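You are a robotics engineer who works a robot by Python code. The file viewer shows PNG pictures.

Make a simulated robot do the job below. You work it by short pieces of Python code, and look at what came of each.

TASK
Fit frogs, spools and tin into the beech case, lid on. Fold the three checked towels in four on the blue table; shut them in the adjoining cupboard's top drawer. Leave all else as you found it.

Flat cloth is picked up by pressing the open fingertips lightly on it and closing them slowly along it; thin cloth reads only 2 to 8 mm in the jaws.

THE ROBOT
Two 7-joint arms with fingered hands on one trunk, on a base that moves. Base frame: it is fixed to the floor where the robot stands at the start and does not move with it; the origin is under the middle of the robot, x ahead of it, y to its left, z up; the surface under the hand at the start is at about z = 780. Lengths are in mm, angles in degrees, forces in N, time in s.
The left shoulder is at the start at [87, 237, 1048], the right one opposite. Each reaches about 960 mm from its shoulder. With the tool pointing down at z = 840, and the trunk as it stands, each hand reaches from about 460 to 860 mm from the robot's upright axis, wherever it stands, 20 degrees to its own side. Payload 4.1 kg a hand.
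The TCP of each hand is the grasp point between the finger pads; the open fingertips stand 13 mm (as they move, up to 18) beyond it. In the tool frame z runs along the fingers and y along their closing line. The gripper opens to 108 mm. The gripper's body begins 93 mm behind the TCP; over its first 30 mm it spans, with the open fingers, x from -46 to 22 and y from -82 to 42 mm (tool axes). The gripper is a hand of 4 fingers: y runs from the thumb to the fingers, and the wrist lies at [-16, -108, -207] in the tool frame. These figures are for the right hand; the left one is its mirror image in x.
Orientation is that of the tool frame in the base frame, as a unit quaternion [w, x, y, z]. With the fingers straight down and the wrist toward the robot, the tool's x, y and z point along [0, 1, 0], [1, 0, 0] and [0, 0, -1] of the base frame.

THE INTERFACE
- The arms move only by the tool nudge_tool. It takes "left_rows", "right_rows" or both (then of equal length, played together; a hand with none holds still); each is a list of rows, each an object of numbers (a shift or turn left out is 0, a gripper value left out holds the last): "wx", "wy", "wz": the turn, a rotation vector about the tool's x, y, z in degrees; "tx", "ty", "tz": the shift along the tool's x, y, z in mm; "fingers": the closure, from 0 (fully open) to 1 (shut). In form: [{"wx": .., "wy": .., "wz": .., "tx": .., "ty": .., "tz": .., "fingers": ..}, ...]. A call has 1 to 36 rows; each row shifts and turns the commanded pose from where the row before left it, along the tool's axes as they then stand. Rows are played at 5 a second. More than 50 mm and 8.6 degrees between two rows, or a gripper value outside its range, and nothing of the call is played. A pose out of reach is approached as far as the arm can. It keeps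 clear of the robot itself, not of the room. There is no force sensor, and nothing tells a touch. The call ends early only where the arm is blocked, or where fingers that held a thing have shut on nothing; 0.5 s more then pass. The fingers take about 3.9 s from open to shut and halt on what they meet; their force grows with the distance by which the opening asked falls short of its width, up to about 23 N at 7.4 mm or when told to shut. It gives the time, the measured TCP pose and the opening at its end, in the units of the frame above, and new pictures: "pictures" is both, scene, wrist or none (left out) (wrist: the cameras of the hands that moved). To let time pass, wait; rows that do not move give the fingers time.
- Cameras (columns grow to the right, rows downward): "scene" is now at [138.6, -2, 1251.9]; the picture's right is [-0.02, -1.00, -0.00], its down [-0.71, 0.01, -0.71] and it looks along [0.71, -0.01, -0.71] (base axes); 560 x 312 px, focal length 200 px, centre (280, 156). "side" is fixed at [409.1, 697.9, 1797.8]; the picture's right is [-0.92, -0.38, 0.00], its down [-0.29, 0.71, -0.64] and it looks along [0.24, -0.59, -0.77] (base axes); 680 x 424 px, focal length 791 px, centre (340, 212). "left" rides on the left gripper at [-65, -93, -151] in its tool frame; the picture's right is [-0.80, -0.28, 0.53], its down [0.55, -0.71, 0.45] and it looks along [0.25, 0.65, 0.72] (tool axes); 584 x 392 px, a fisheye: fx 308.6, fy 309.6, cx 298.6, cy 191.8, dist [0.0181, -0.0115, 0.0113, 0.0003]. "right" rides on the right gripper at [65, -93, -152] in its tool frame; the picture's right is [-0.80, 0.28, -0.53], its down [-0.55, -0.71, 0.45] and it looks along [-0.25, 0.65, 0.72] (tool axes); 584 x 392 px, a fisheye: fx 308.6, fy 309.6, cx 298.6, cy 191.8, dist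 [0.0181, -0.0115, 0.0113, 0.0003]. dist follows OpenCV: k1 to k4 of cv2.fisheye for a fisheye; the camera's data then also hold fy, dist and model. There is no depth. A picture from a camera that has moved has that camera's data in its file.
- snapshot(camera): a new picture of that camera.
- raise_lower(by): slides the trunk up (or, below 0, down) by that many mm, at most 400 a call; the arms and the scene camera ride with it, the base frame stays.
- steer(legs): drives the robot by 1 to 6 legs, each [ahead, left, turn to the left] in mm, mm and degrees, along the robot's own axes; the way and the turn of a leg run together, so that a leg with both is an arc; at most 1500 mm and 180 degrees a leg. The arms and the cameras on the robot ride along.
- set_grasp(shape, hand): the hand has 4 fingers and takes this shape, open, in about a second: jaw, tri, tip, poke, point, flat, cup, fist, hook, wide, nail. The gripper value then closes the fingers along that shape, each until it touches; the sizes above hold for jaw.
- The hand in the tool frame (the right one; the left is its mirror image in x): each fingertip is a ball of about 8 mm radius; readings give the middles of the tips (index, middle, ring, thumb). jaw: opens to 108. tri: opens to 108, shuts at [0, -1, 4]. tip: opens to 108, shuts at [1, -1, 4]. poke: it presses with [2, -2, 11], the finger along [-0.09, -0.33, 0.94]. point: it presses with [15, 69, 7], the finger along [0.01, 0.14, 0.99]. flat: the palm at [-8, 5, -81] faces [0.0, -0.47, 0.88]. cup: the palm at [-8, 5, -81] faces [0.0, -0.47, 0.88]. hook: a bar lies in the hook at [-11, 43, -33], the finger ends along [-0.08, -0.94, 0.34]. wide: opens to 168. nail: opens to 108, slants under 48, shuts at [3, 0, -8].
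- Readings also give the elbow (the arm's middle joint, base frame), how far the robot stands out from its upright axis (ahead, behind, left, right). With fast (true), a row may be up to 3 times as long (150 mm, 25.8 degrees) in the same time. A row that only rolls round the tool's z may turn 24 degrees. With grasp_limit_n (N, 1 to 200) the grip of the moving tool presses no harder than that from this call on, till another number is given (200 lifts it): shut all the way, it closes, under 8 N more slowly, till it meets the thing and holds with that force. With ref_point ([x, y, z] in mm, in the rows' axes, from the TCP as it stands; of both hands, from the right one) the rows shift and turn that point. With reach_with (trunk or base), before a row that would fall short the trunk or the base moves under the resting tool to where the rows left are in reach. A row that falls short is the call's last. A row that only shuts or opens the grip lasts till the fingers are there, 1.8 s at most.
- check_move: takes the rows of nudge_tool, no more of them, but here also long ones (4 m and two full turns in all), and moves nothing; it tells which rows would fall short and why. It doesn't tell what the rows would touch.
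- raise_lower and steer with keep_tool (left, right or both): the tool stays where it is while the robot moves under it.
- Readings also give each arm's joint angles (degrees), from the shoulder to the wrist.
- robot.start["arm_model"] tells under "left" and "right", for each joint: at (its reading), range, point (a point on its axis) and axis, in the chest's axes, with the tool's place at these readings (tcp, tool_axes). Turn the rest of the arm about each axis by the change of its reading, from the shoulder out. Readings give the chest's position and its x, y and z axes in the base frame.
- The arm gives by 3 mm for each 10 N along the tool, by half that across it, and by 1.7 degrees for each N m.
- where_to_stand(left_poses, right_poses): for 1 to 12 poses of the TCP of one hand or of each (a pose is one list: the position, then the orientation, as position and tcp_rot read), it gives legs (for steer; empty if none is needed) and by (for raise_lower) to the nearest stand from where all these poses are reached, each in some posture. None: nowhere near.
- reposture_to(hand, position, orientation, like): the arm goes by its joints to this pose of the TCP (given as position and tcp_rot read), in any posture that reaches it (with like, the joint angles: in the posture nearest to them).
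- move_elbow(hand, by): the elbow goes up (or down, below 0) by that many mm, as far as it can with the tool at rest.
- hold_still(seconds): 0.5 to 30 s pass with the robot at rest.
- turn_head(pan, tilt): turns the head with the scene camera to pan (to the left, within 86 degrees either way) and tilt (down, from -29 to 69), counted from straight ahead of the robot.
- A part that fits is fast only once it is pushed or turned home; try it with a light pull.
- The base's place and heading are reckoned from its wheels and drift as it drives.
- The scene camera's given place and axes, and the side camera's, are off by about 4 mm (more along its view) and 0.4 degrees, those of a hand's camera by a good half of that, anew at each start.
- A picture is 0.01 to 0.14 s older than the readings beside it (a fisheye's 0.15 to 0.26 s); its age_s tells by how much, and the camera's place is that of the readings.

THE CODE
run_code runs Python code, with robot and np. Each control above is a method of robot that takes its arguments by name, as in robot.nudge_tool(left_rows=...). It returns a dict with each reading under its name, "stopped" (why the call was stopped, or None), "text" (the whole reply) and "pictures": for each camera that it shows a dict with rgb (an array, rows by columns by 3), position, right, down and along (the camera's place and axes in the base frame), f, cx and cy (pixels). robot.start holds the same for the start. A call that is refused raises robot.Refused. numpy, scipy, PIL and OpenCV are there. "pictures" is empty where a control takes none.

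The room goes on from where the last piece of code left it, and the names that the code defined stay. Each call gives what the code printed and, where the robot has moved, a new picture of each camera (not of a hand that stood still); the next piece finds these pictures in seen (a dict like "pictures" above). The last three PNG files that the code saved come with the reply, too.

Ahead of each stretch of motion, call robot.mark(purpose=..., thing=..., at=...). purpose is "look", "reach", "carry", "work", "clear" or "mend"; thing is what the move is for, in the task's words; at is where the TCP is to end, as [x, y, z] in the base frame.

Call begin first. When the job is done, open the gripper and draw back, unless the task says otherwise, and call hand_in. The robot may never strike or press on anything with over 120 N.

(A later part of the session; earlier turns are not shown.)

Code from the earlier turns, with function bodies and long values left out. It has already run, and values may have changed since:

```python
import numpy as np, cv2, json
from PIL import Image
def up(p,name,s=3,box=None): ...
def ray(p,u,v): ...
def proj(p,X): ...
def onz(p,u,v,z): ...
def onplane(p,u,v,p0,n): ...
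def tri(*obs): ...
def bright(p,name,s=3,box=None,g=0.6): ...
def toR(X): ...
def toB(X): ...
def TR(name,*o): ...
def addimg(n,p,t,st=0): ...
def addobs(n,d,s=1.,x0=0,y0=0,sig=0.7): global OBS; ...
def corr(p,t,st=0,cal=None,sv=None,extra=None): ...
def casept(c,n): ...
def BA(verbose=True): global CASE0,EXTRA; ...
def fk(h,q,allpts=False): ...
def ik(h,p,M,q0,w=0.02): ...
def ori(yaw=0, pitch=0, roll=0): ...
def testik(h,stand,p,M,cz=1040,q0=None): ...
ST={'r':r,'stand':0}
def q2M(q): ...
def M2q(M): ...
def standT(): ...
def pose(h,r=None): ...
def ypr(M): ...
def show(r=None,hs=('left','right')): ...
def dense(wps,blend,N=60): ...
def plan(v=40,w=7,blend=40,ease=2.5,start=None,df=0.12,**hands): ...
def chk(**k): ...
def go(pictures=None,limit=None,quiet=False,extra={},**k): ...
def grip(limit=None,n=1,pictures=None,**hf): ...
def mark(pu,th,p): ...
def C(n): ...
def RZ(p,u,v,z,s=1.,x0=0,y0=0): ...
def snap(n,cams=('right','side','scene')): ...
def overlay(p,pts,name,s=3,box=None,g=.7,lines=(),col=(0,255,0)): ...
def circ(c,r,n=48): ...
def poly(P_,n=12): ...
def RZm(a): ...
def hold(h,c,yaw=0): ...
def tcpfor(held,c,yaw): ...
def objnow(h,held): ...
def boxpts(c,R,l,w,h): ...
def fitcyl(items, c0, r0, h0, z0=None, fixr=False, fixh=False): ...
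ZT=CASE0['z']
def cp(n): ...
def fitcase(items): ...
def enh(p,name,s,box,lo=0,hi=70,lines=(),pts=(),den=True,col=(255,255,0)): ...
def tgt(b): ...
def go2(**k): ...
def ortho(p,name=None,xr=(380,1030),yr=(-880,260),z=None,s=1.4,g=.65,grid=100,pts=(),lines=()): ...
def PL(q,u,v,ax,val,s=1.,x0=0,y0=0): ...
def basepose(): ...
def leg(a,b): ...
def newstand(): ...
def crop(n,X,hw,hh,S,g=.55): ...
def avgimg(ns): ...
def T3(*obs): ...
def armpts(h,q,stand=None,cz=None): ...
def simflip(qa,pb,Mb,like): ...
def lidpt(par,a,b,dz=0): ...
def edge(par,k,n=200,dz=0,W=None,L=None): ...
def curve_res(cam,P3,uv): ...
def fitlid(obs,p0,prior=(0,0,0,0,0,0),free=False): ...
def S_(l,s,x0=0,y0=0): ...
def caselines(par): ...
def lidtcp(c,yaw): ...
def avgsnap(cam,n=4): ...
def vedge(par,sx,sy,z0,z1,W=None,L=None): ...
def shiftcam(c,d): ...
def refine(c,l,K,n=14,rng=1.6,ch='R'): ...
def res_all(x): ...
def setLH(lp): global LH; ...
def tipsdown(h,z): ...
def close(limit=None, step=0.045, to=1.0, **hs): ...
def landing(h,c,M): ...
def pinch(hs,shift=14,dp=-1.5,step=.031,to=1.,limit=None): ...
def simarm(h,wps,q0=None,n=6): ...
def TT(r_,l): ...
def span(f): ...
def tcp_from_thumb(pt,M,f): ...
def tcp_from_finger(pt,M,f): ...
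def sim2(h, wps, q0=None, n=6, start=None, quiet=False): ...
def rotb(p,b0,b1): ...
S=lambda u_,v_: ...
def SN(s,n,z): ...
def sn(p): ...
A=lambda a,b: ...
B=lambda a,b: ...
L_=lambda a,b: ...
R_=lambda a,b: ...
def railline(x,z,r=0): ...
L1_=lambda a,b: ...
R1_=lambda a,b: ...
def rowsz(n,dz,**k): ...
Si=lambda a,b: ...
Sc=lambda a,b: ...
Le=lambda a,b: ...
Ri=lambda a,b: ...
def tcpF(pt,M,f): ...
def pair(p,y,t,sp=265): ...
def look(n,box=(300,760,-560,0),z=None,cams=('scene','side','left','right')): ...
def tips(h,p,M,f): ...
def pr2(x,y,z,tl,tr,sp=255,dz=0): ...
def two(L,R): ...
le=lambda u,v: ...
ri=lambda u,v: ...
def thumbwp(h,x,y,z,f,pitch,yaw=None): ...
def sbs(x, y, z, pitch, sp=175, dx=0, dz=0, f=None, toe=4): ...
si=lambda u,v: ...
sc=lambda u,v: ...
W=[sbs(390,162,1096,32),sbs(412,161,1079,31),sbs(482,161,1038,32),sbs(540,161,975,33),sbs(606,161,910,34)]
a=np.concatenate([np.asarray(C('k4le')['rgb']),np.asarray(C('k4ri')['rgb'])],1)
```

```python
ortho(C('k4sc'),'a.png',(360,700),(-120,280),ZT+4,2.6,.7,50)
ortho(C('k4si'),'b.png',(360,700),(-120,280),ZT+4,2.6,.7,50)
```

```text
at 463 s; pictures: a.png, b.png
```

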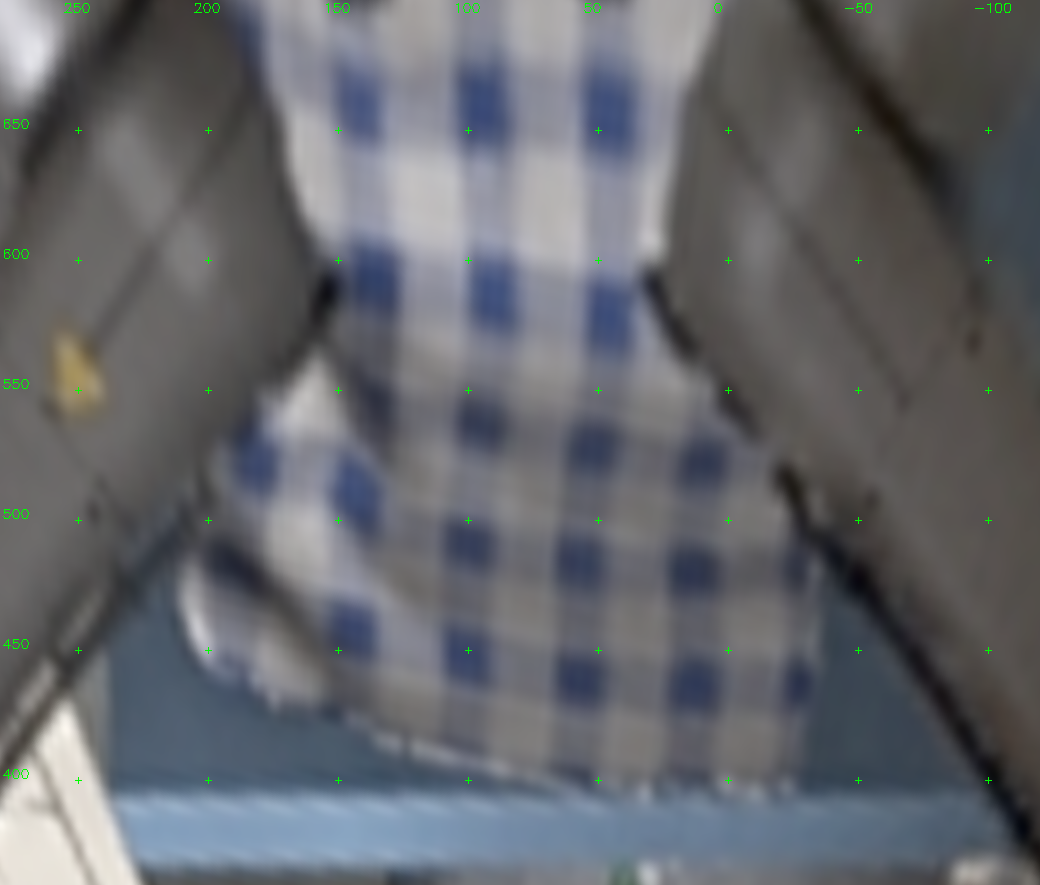

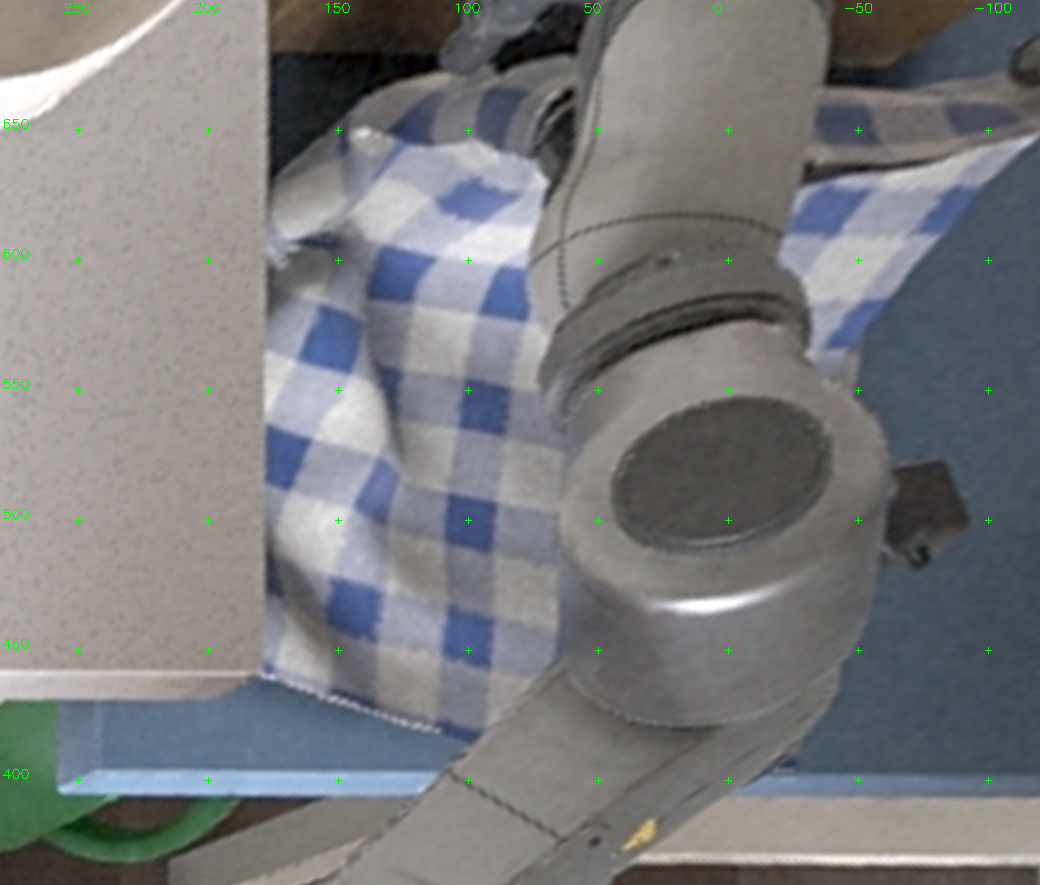

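```python
W=[sbs(650,160,908,34)]
go2(left=[w[0] for w in W],right=[w[1] for w in W],v=12,blend=15)
look('k5')
ortho(C('k5sc'),'a.png',(360,700),(-120,280),ZT+4,2.6,.7,50)
bright(C('k5si'),'b.png',4,(350,80,650,350),.7)
```

```text
left [649.6 160.2 909.2] ypr [-3.9 34.  -0.2] w 0.0 q [ 51.3  21.8 -35.1  68.   -6.2 -44.7  55. ] elb [137.1 348.6 949. ]
right [650.8 -16.4 905.5] ypr [ 4.1 33.8 -0.2] w 0.0 q [ 59.    8.5 -36.8  53.   -9.6 -38.5  54.6] elb [ 121.  -179.1  970. ]
t 464.6 stopped None chest [-260.9   62.8 1148.6]
at 465 s; pictures: scene, right, left, side, a.png, b.png
```

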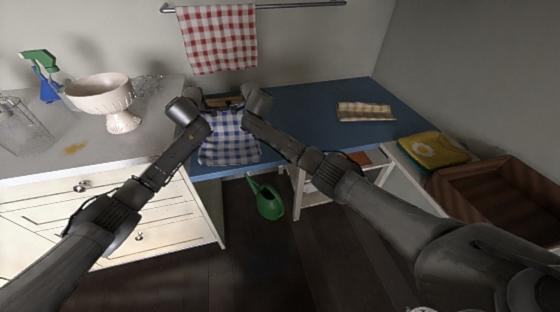

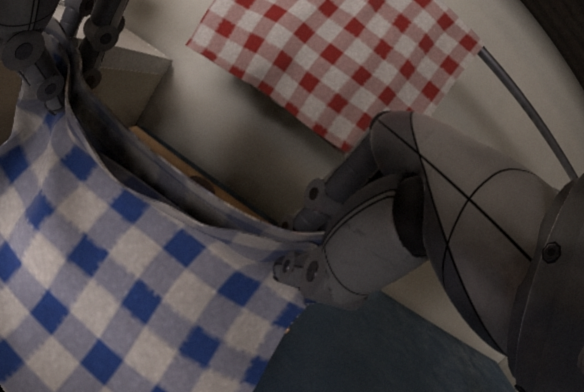

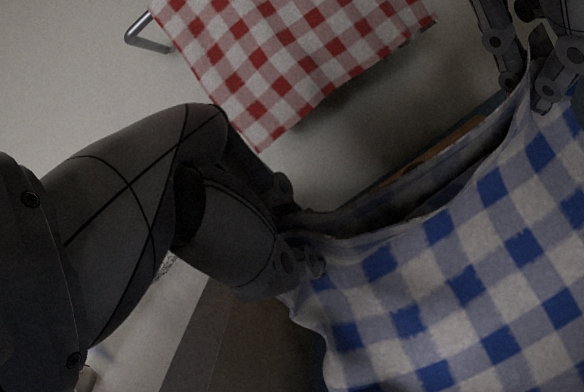

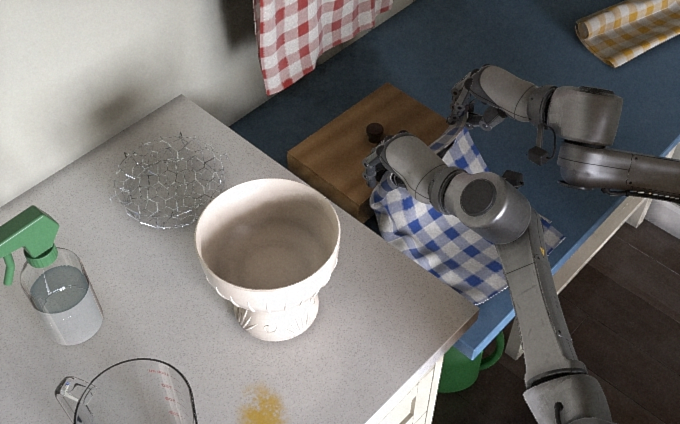

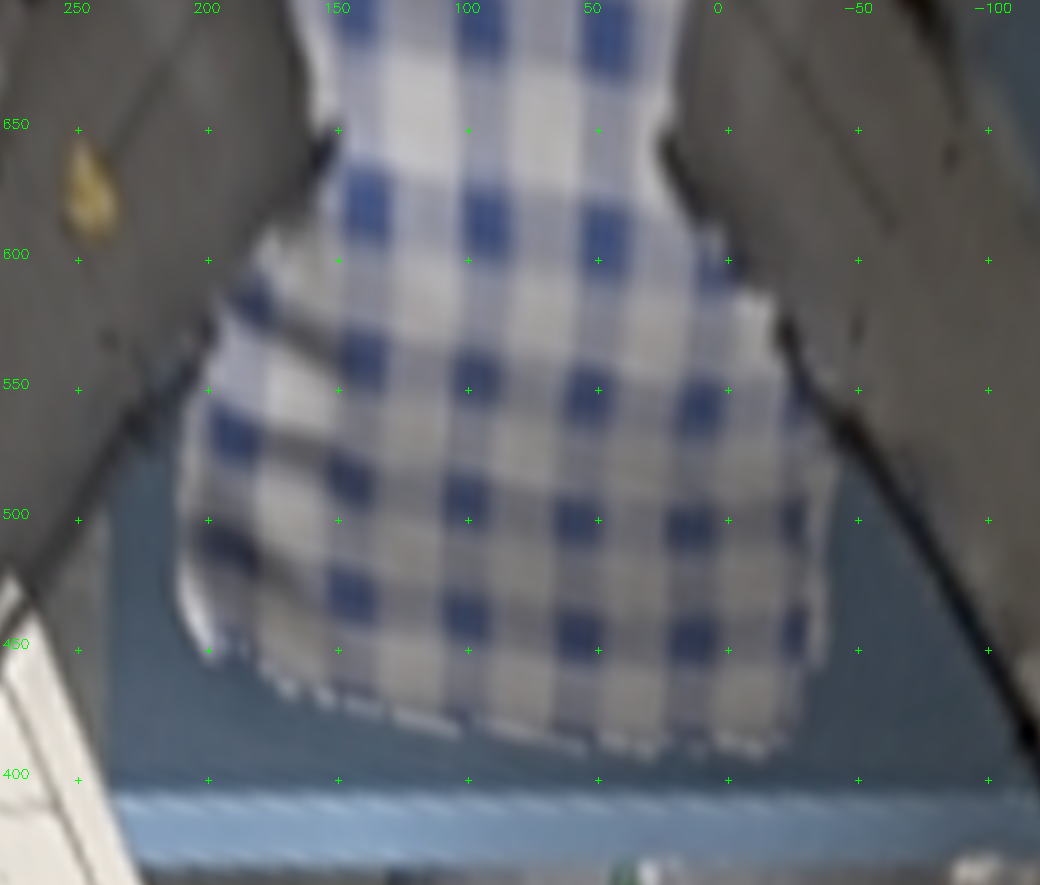

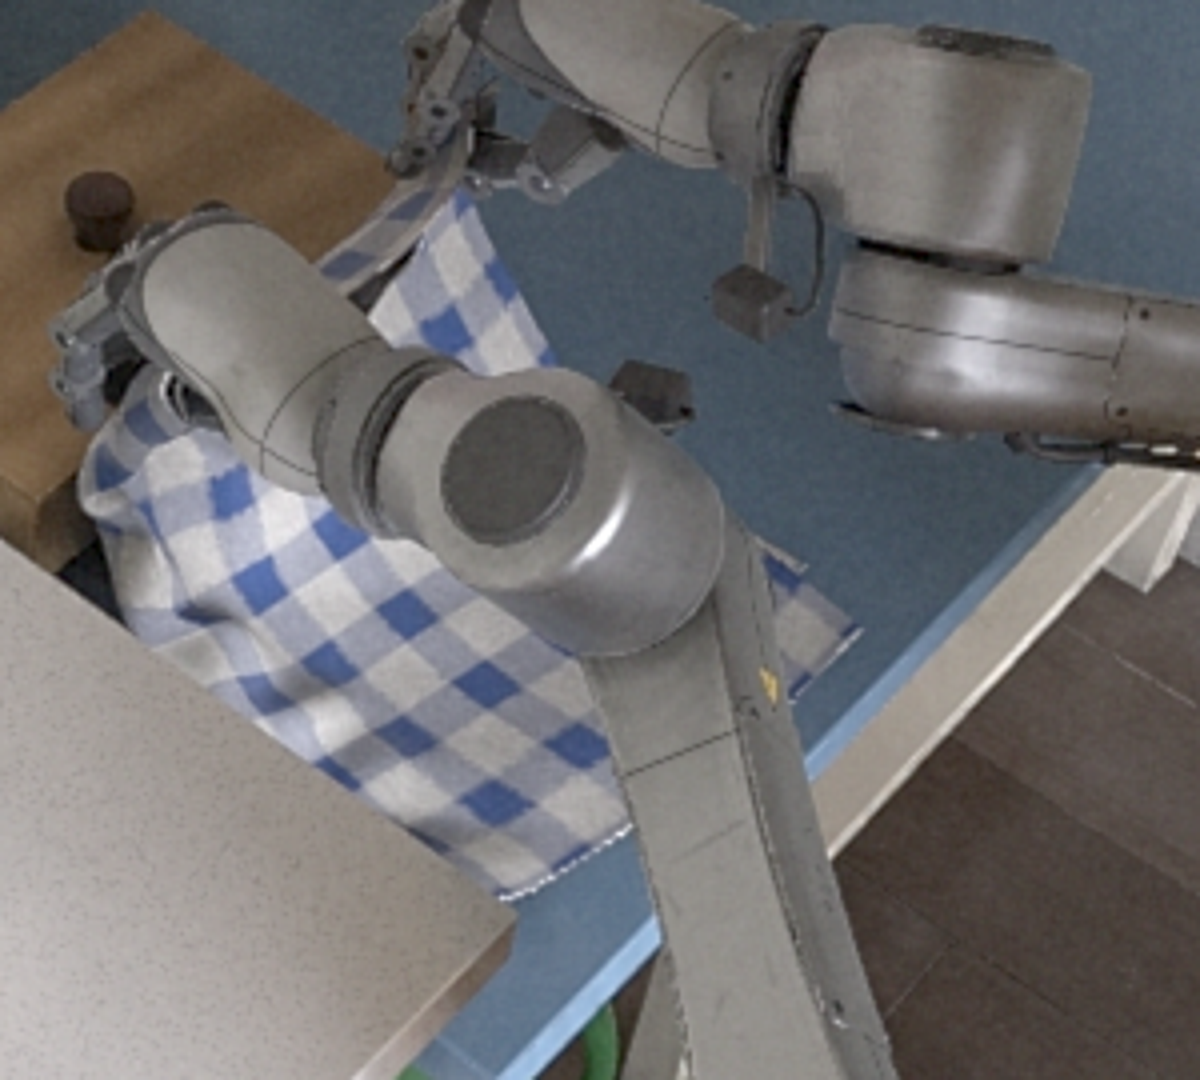

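```python
mark('work','blue checked towel',(464,-6,813))
WL=[((618,160,897),ori(-5,35,0)),((572,162,886),ori(-6,38,0)),((525,165,856),ori(-8,41,0)),((489,167,820),ori(-9,43,0))]
WR=[((612,-15,893),ori(3,35,0)),((558,-13,882),ori(2,38,0)),((504,-9,850),ori(0,41,0)),((464,-6,813),ori(-1,43,0))]
simarm('left',WL);simarm('right',WR)
go2(left=WL,right=WR,v=[14,16,16,12],blend=15)
look('k6')
ortho(C('k6sc'),'a.png',(360,700),(-120,280),ZT+4,2.6,.7,50)
bright(C('k6si'),'b.png',4,(350,80,650,350),.7)
a=np.concatenate([np.asarray(C('k6le')['rgb']),np.asarray(C('k6ri')['rgb'])],1)
bright({'rgb':a},'c.png',1.4,None,.6)
```

```text
left [618 160 897] q [ 45.  22. -35.  74.  -9. -46.  56.] e 0.0 el [133. 363. 922.] wr [ 413.  194. 1004.]
left [572 162 886] q [ 38.  23. -35.  84. -15. -47.  58.] e 0.0 el [ 97. 384. 888.] wr [362. 200. 982.]
left [525 165 856] q [ 29.  24. -35.  91. -23. -43.  60.] e 0.0 el [ 49. 400. 853.] wr [312. 211. 941.]
left [489 167 820] q [ 22.  22. -33.  92. -32. -37.  64.] e 0.0 el [  4. 401. 825.] wr [274. 217. 898.]
right [612 -15 893] q [ 51.   9. -37.  63. -15. -43.  56.] e 0.0 el [ 114. -194.  930.] wr [ 406.  -42. 1001.]
right [558 -13 882] q [ 42.  10. -37.  76. -23. -48.  59.] e 0.0 el [  74. -210.  885.] wr [346. -36. 979.]
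right [504  -9 850] q [ 33.   9. -39.  82. -35. -49.  64.] e 0.0 el [  25. -211.  843.] wr [287. -25. 935.]
right [464  -6 813] q [ 26.   8. -40.  84. -46. -47.  70.] e 0.0 el [ -18. -211.  816.] wr [244. -18. 891.]
left [489.9 166.9 818.9] ypr [-9.  42.8  0.1] w 0.0 q [ 22.9  22.6 -33.2  93.  -31.8 -38.2  63.3] elb [-10.4 403.7 826. ]
right [465.2  -4.  814.1] ypr [-1.  43.1  0.2] w 0.0 q [ 30.9  13.3 -47.2  85.5 -43.  -52.   76.4] elb [ -12.  -240.3  833. ]
t 469.4 stopped None chest [-262.7   62.9 1148. ]
at 469 s; pictures: scene, right, left, side, a.png, b.png, c.png
```

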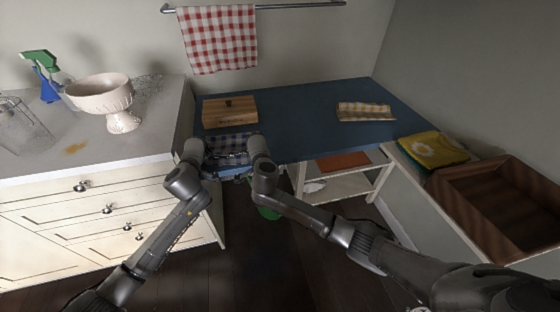

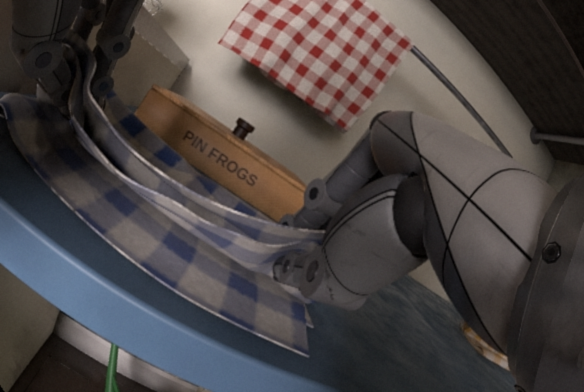

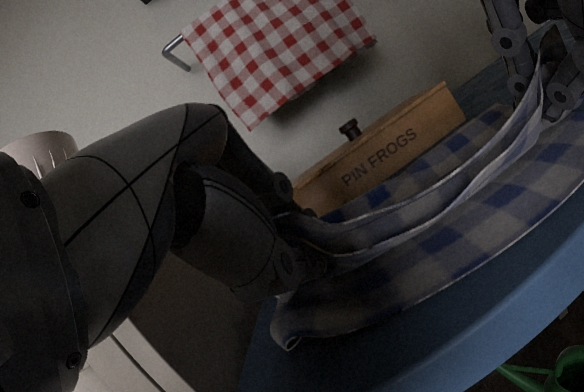

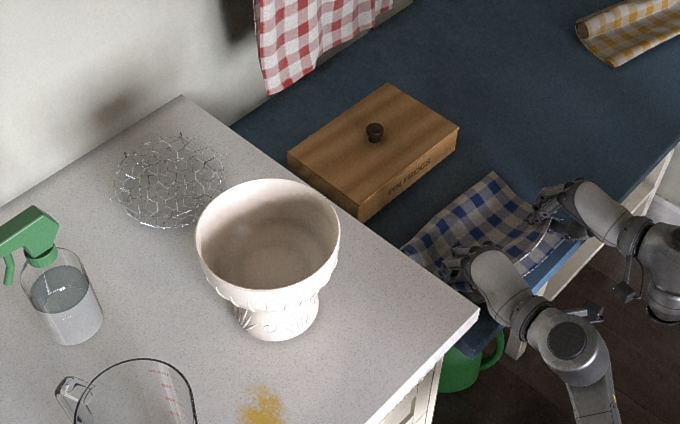

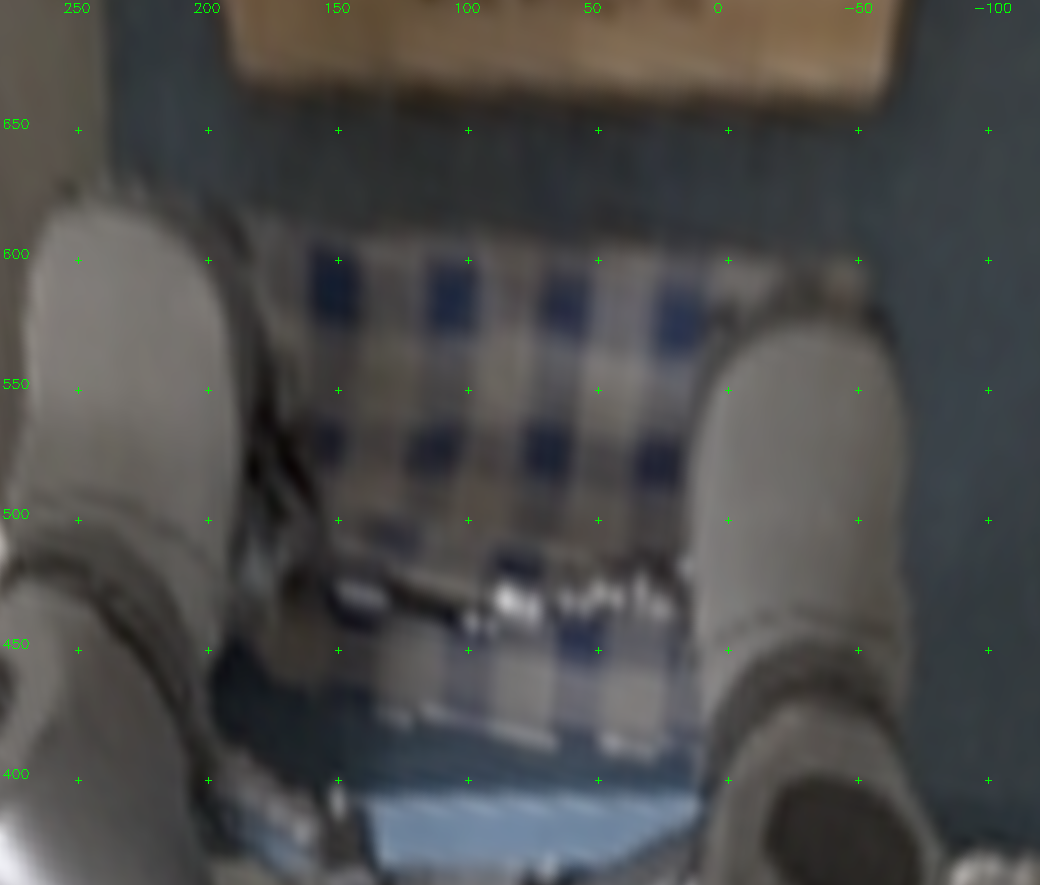

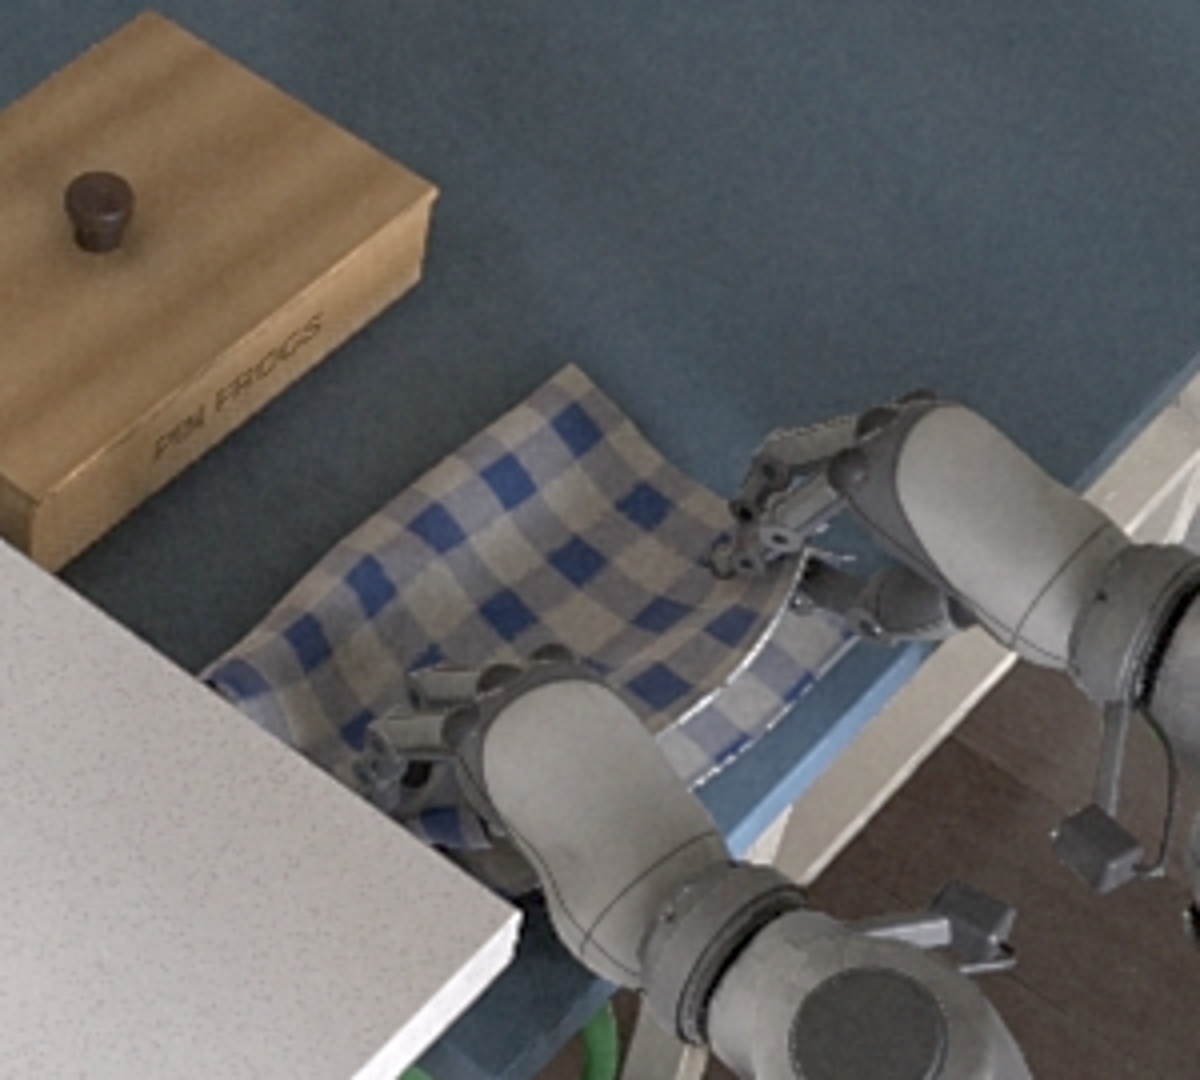

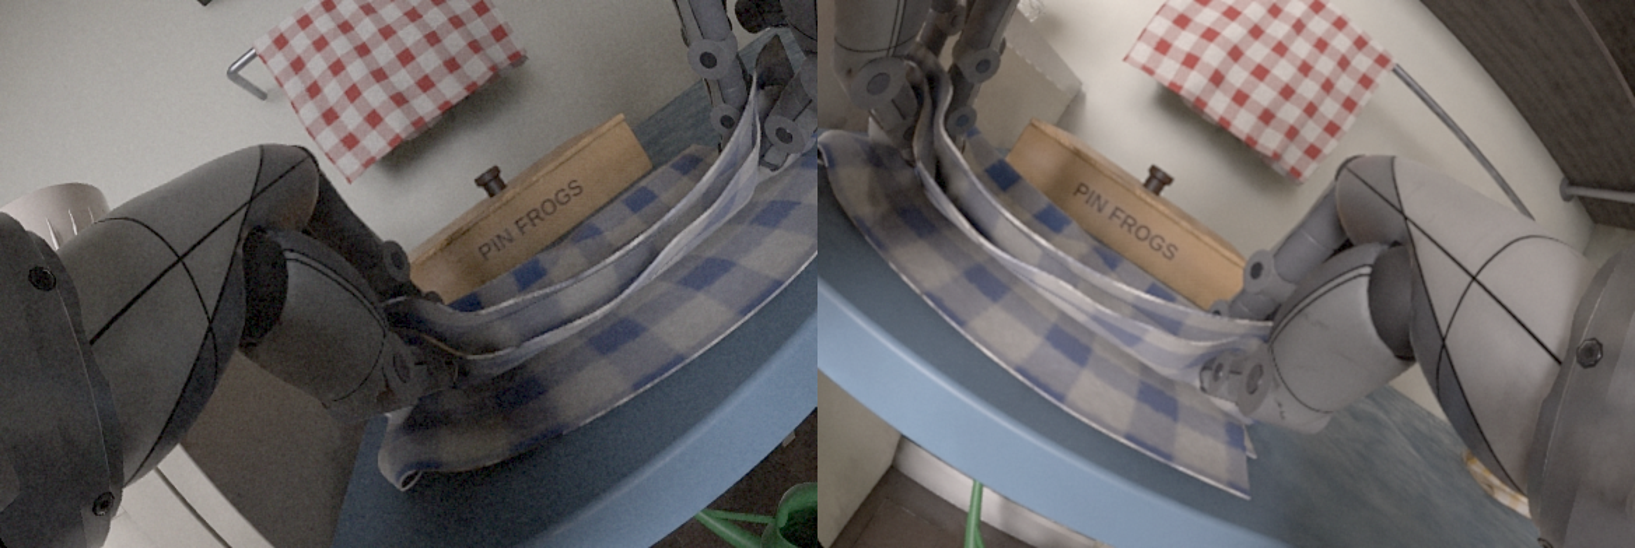

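```python
mark('clear','blue checked towel',(380,-4,850))
pl,Ml=pose('left');pr,Mr=pose('right')
def rel(p,M): 
    b=-M[:,1]*[1,1,0]; b/=np.linalg.norm(b)
    return [(p+M[:,1]*9,M,.83),(p+M[:,1]*13+b*25+[0,0,2],M,.76),(p+M[:,1]*13+b*65+[0,0,8],M,.72),(p+b*95+[0,0,50],M,.66)]
go2(left=rel(pl,Ml),right=rel(pr,Mr),v=[6,12,18,25],df=.06,blend=8,ease=1.5)
look('k7')
ortho(C('k7sc'),'a.png',(360,700),(-120,280),ZT+10,2.6,.7,50)
bright(C('k7si'),'b.png',4,(350,80,650,350),.7)
a=np.concatenate([np.asarray(C('k7le')['rgb']),np.asarray(C('k7ri')['rgb'])],1)
bright({'rgb':a},'c.png',1.4,None,.6)
```

```text
left [396.2 182.  868.8] ypr [-9.  42.8  0.1] w 32.3 q [ 15.7  28.9 -35.9 116.  -28.2 -51.9  58.6] elb [-56.6 450.5 823. ]
right [370.1  -2.3 864.1] ypr [-1.  43.1  0.2] w 34.2 q [ 23.9  15.  -49.8 107.7 -41.4 -65.2  65.1] elb [ -56.4 -255.7  811. ]
t 472.1 stopped None chest [-263.3   63.  1148.3]
at 472 s; pictures: scene, right, left, side, a.png, b.png, c.png
```

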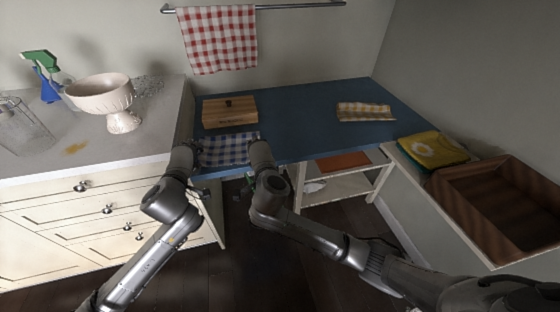

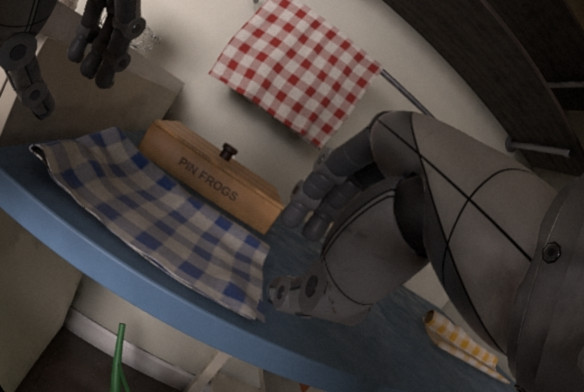

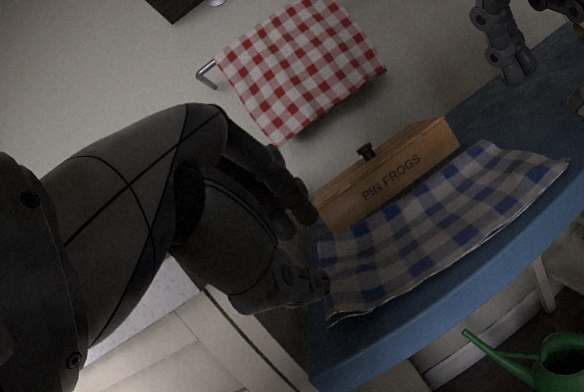

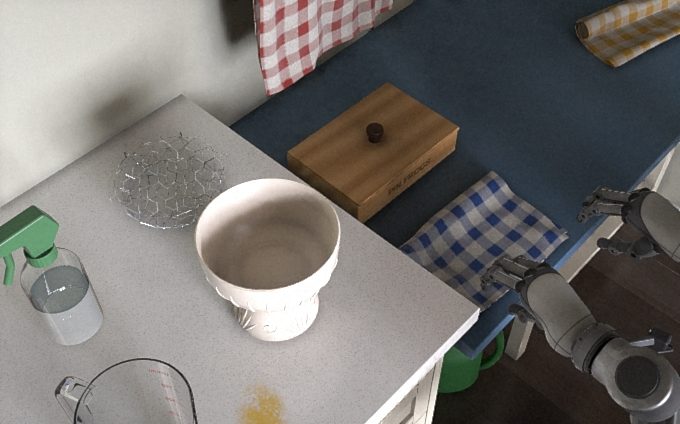

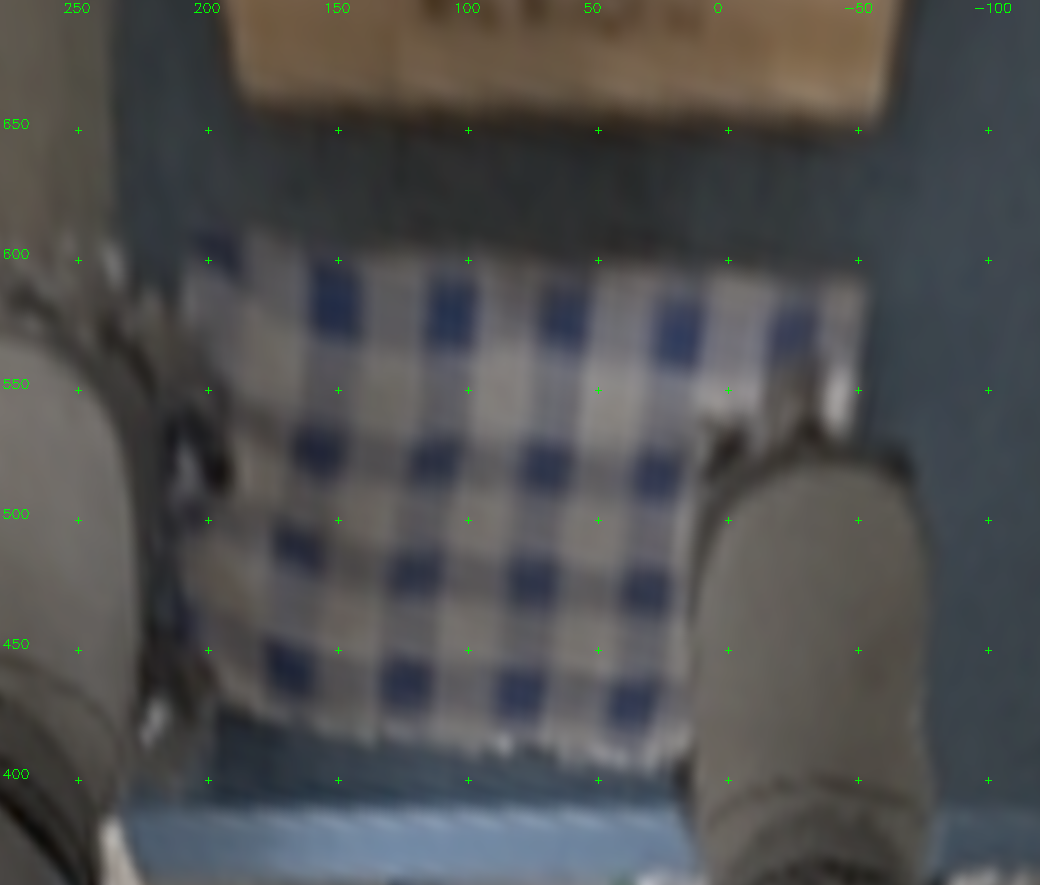

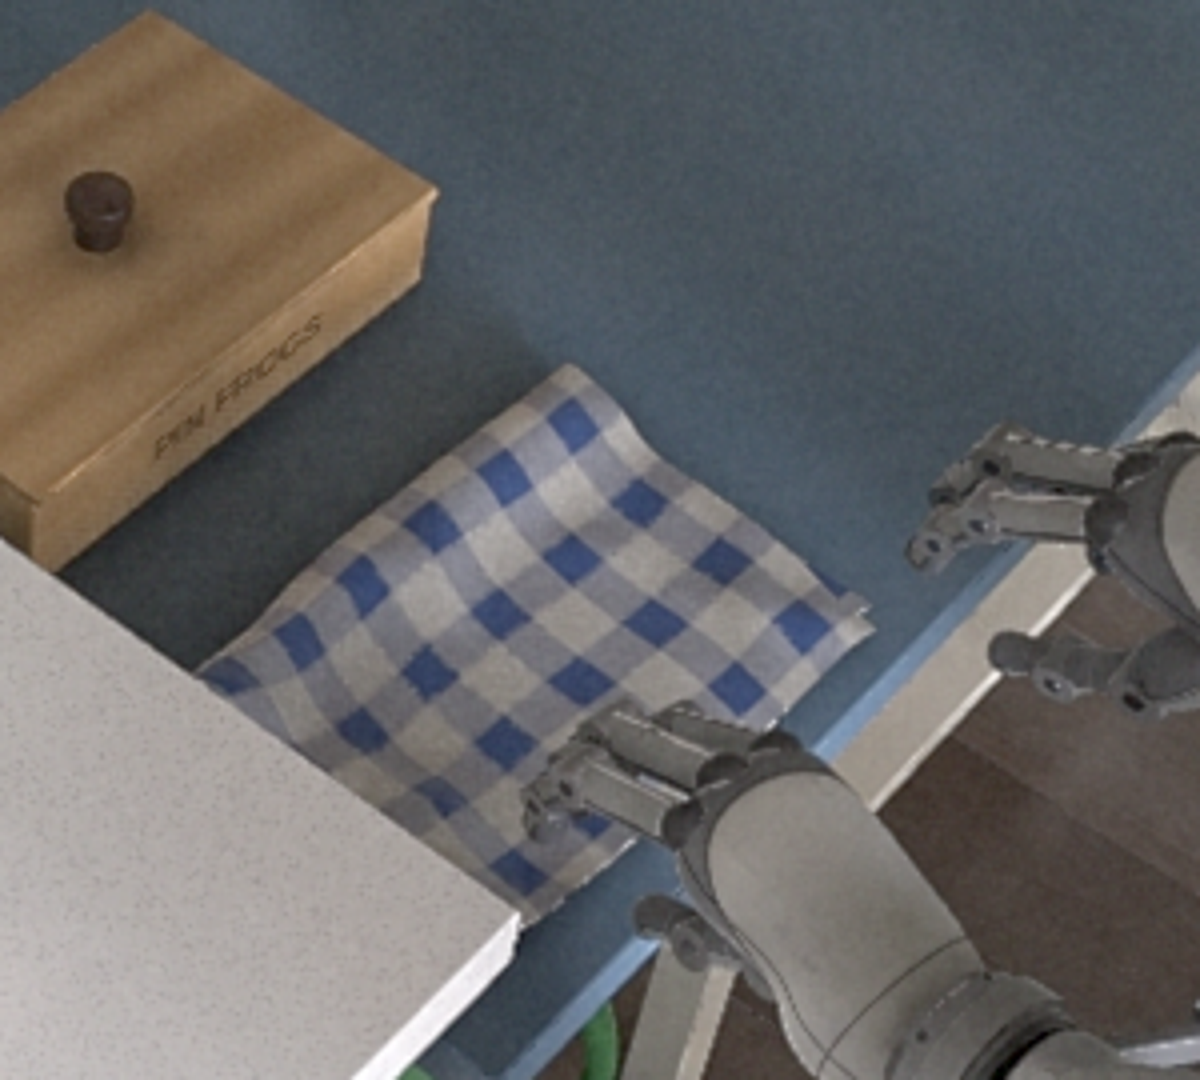

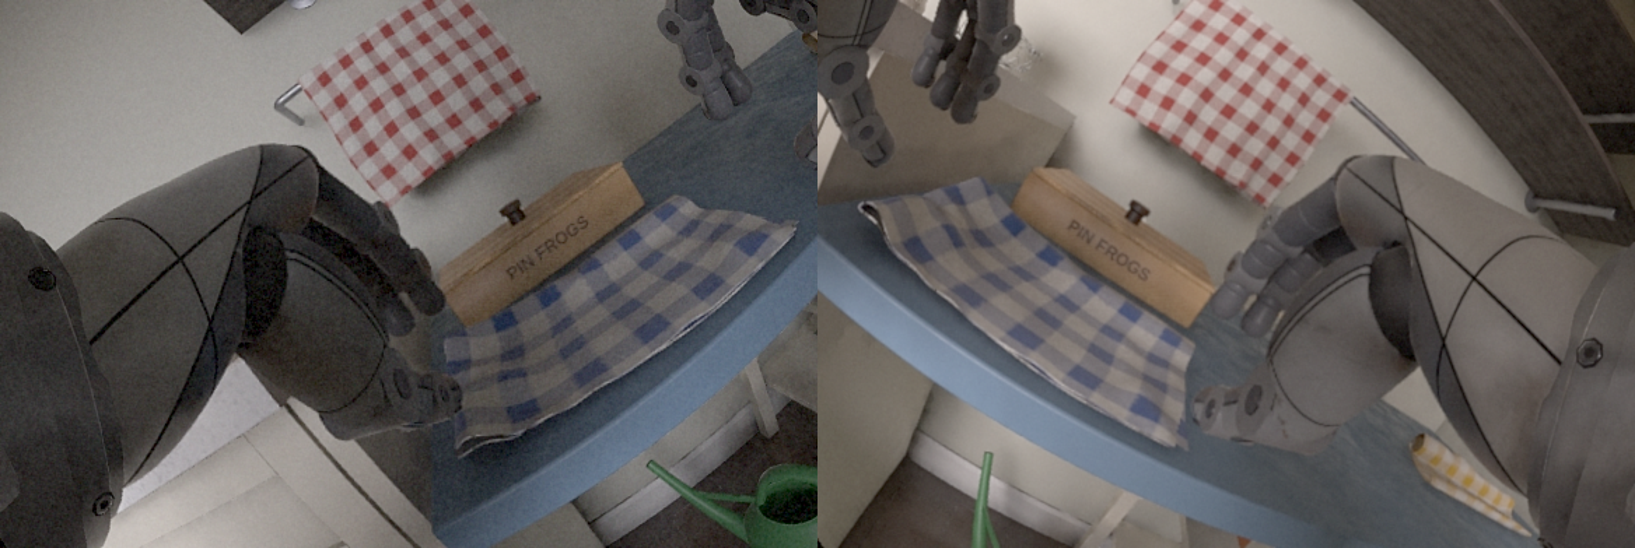

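```python
bright(C('k7le'),'a.png',6,(190,0,400,160),.5)
bright(C('k7ri'),'b.png',6,(195,0,405,160),.55)
a=np.asarray(C('k7sc')['rgb'])[0:90,155:275]; b=np.asarray(C('k7si')['rgb'])[0:110,245:405]
A=cv2.resize(a,None,fx=7,fy=7,interpolation=cv2.INTER_CUBIC);B=cv2.resize(b,None,fx=5,fy=5,interpolation=cv2.INTER_CUBIC)
o=np.zeros((630+550,840,3),np.uint8);o[:630]=A;o[630:,:800]=B
Image.fromarray(((o/255.)**.7*255).astype(np.uint8)).save('c.png')
```

```text
at 472 s; pictures: a.png, b.png, c.png
```

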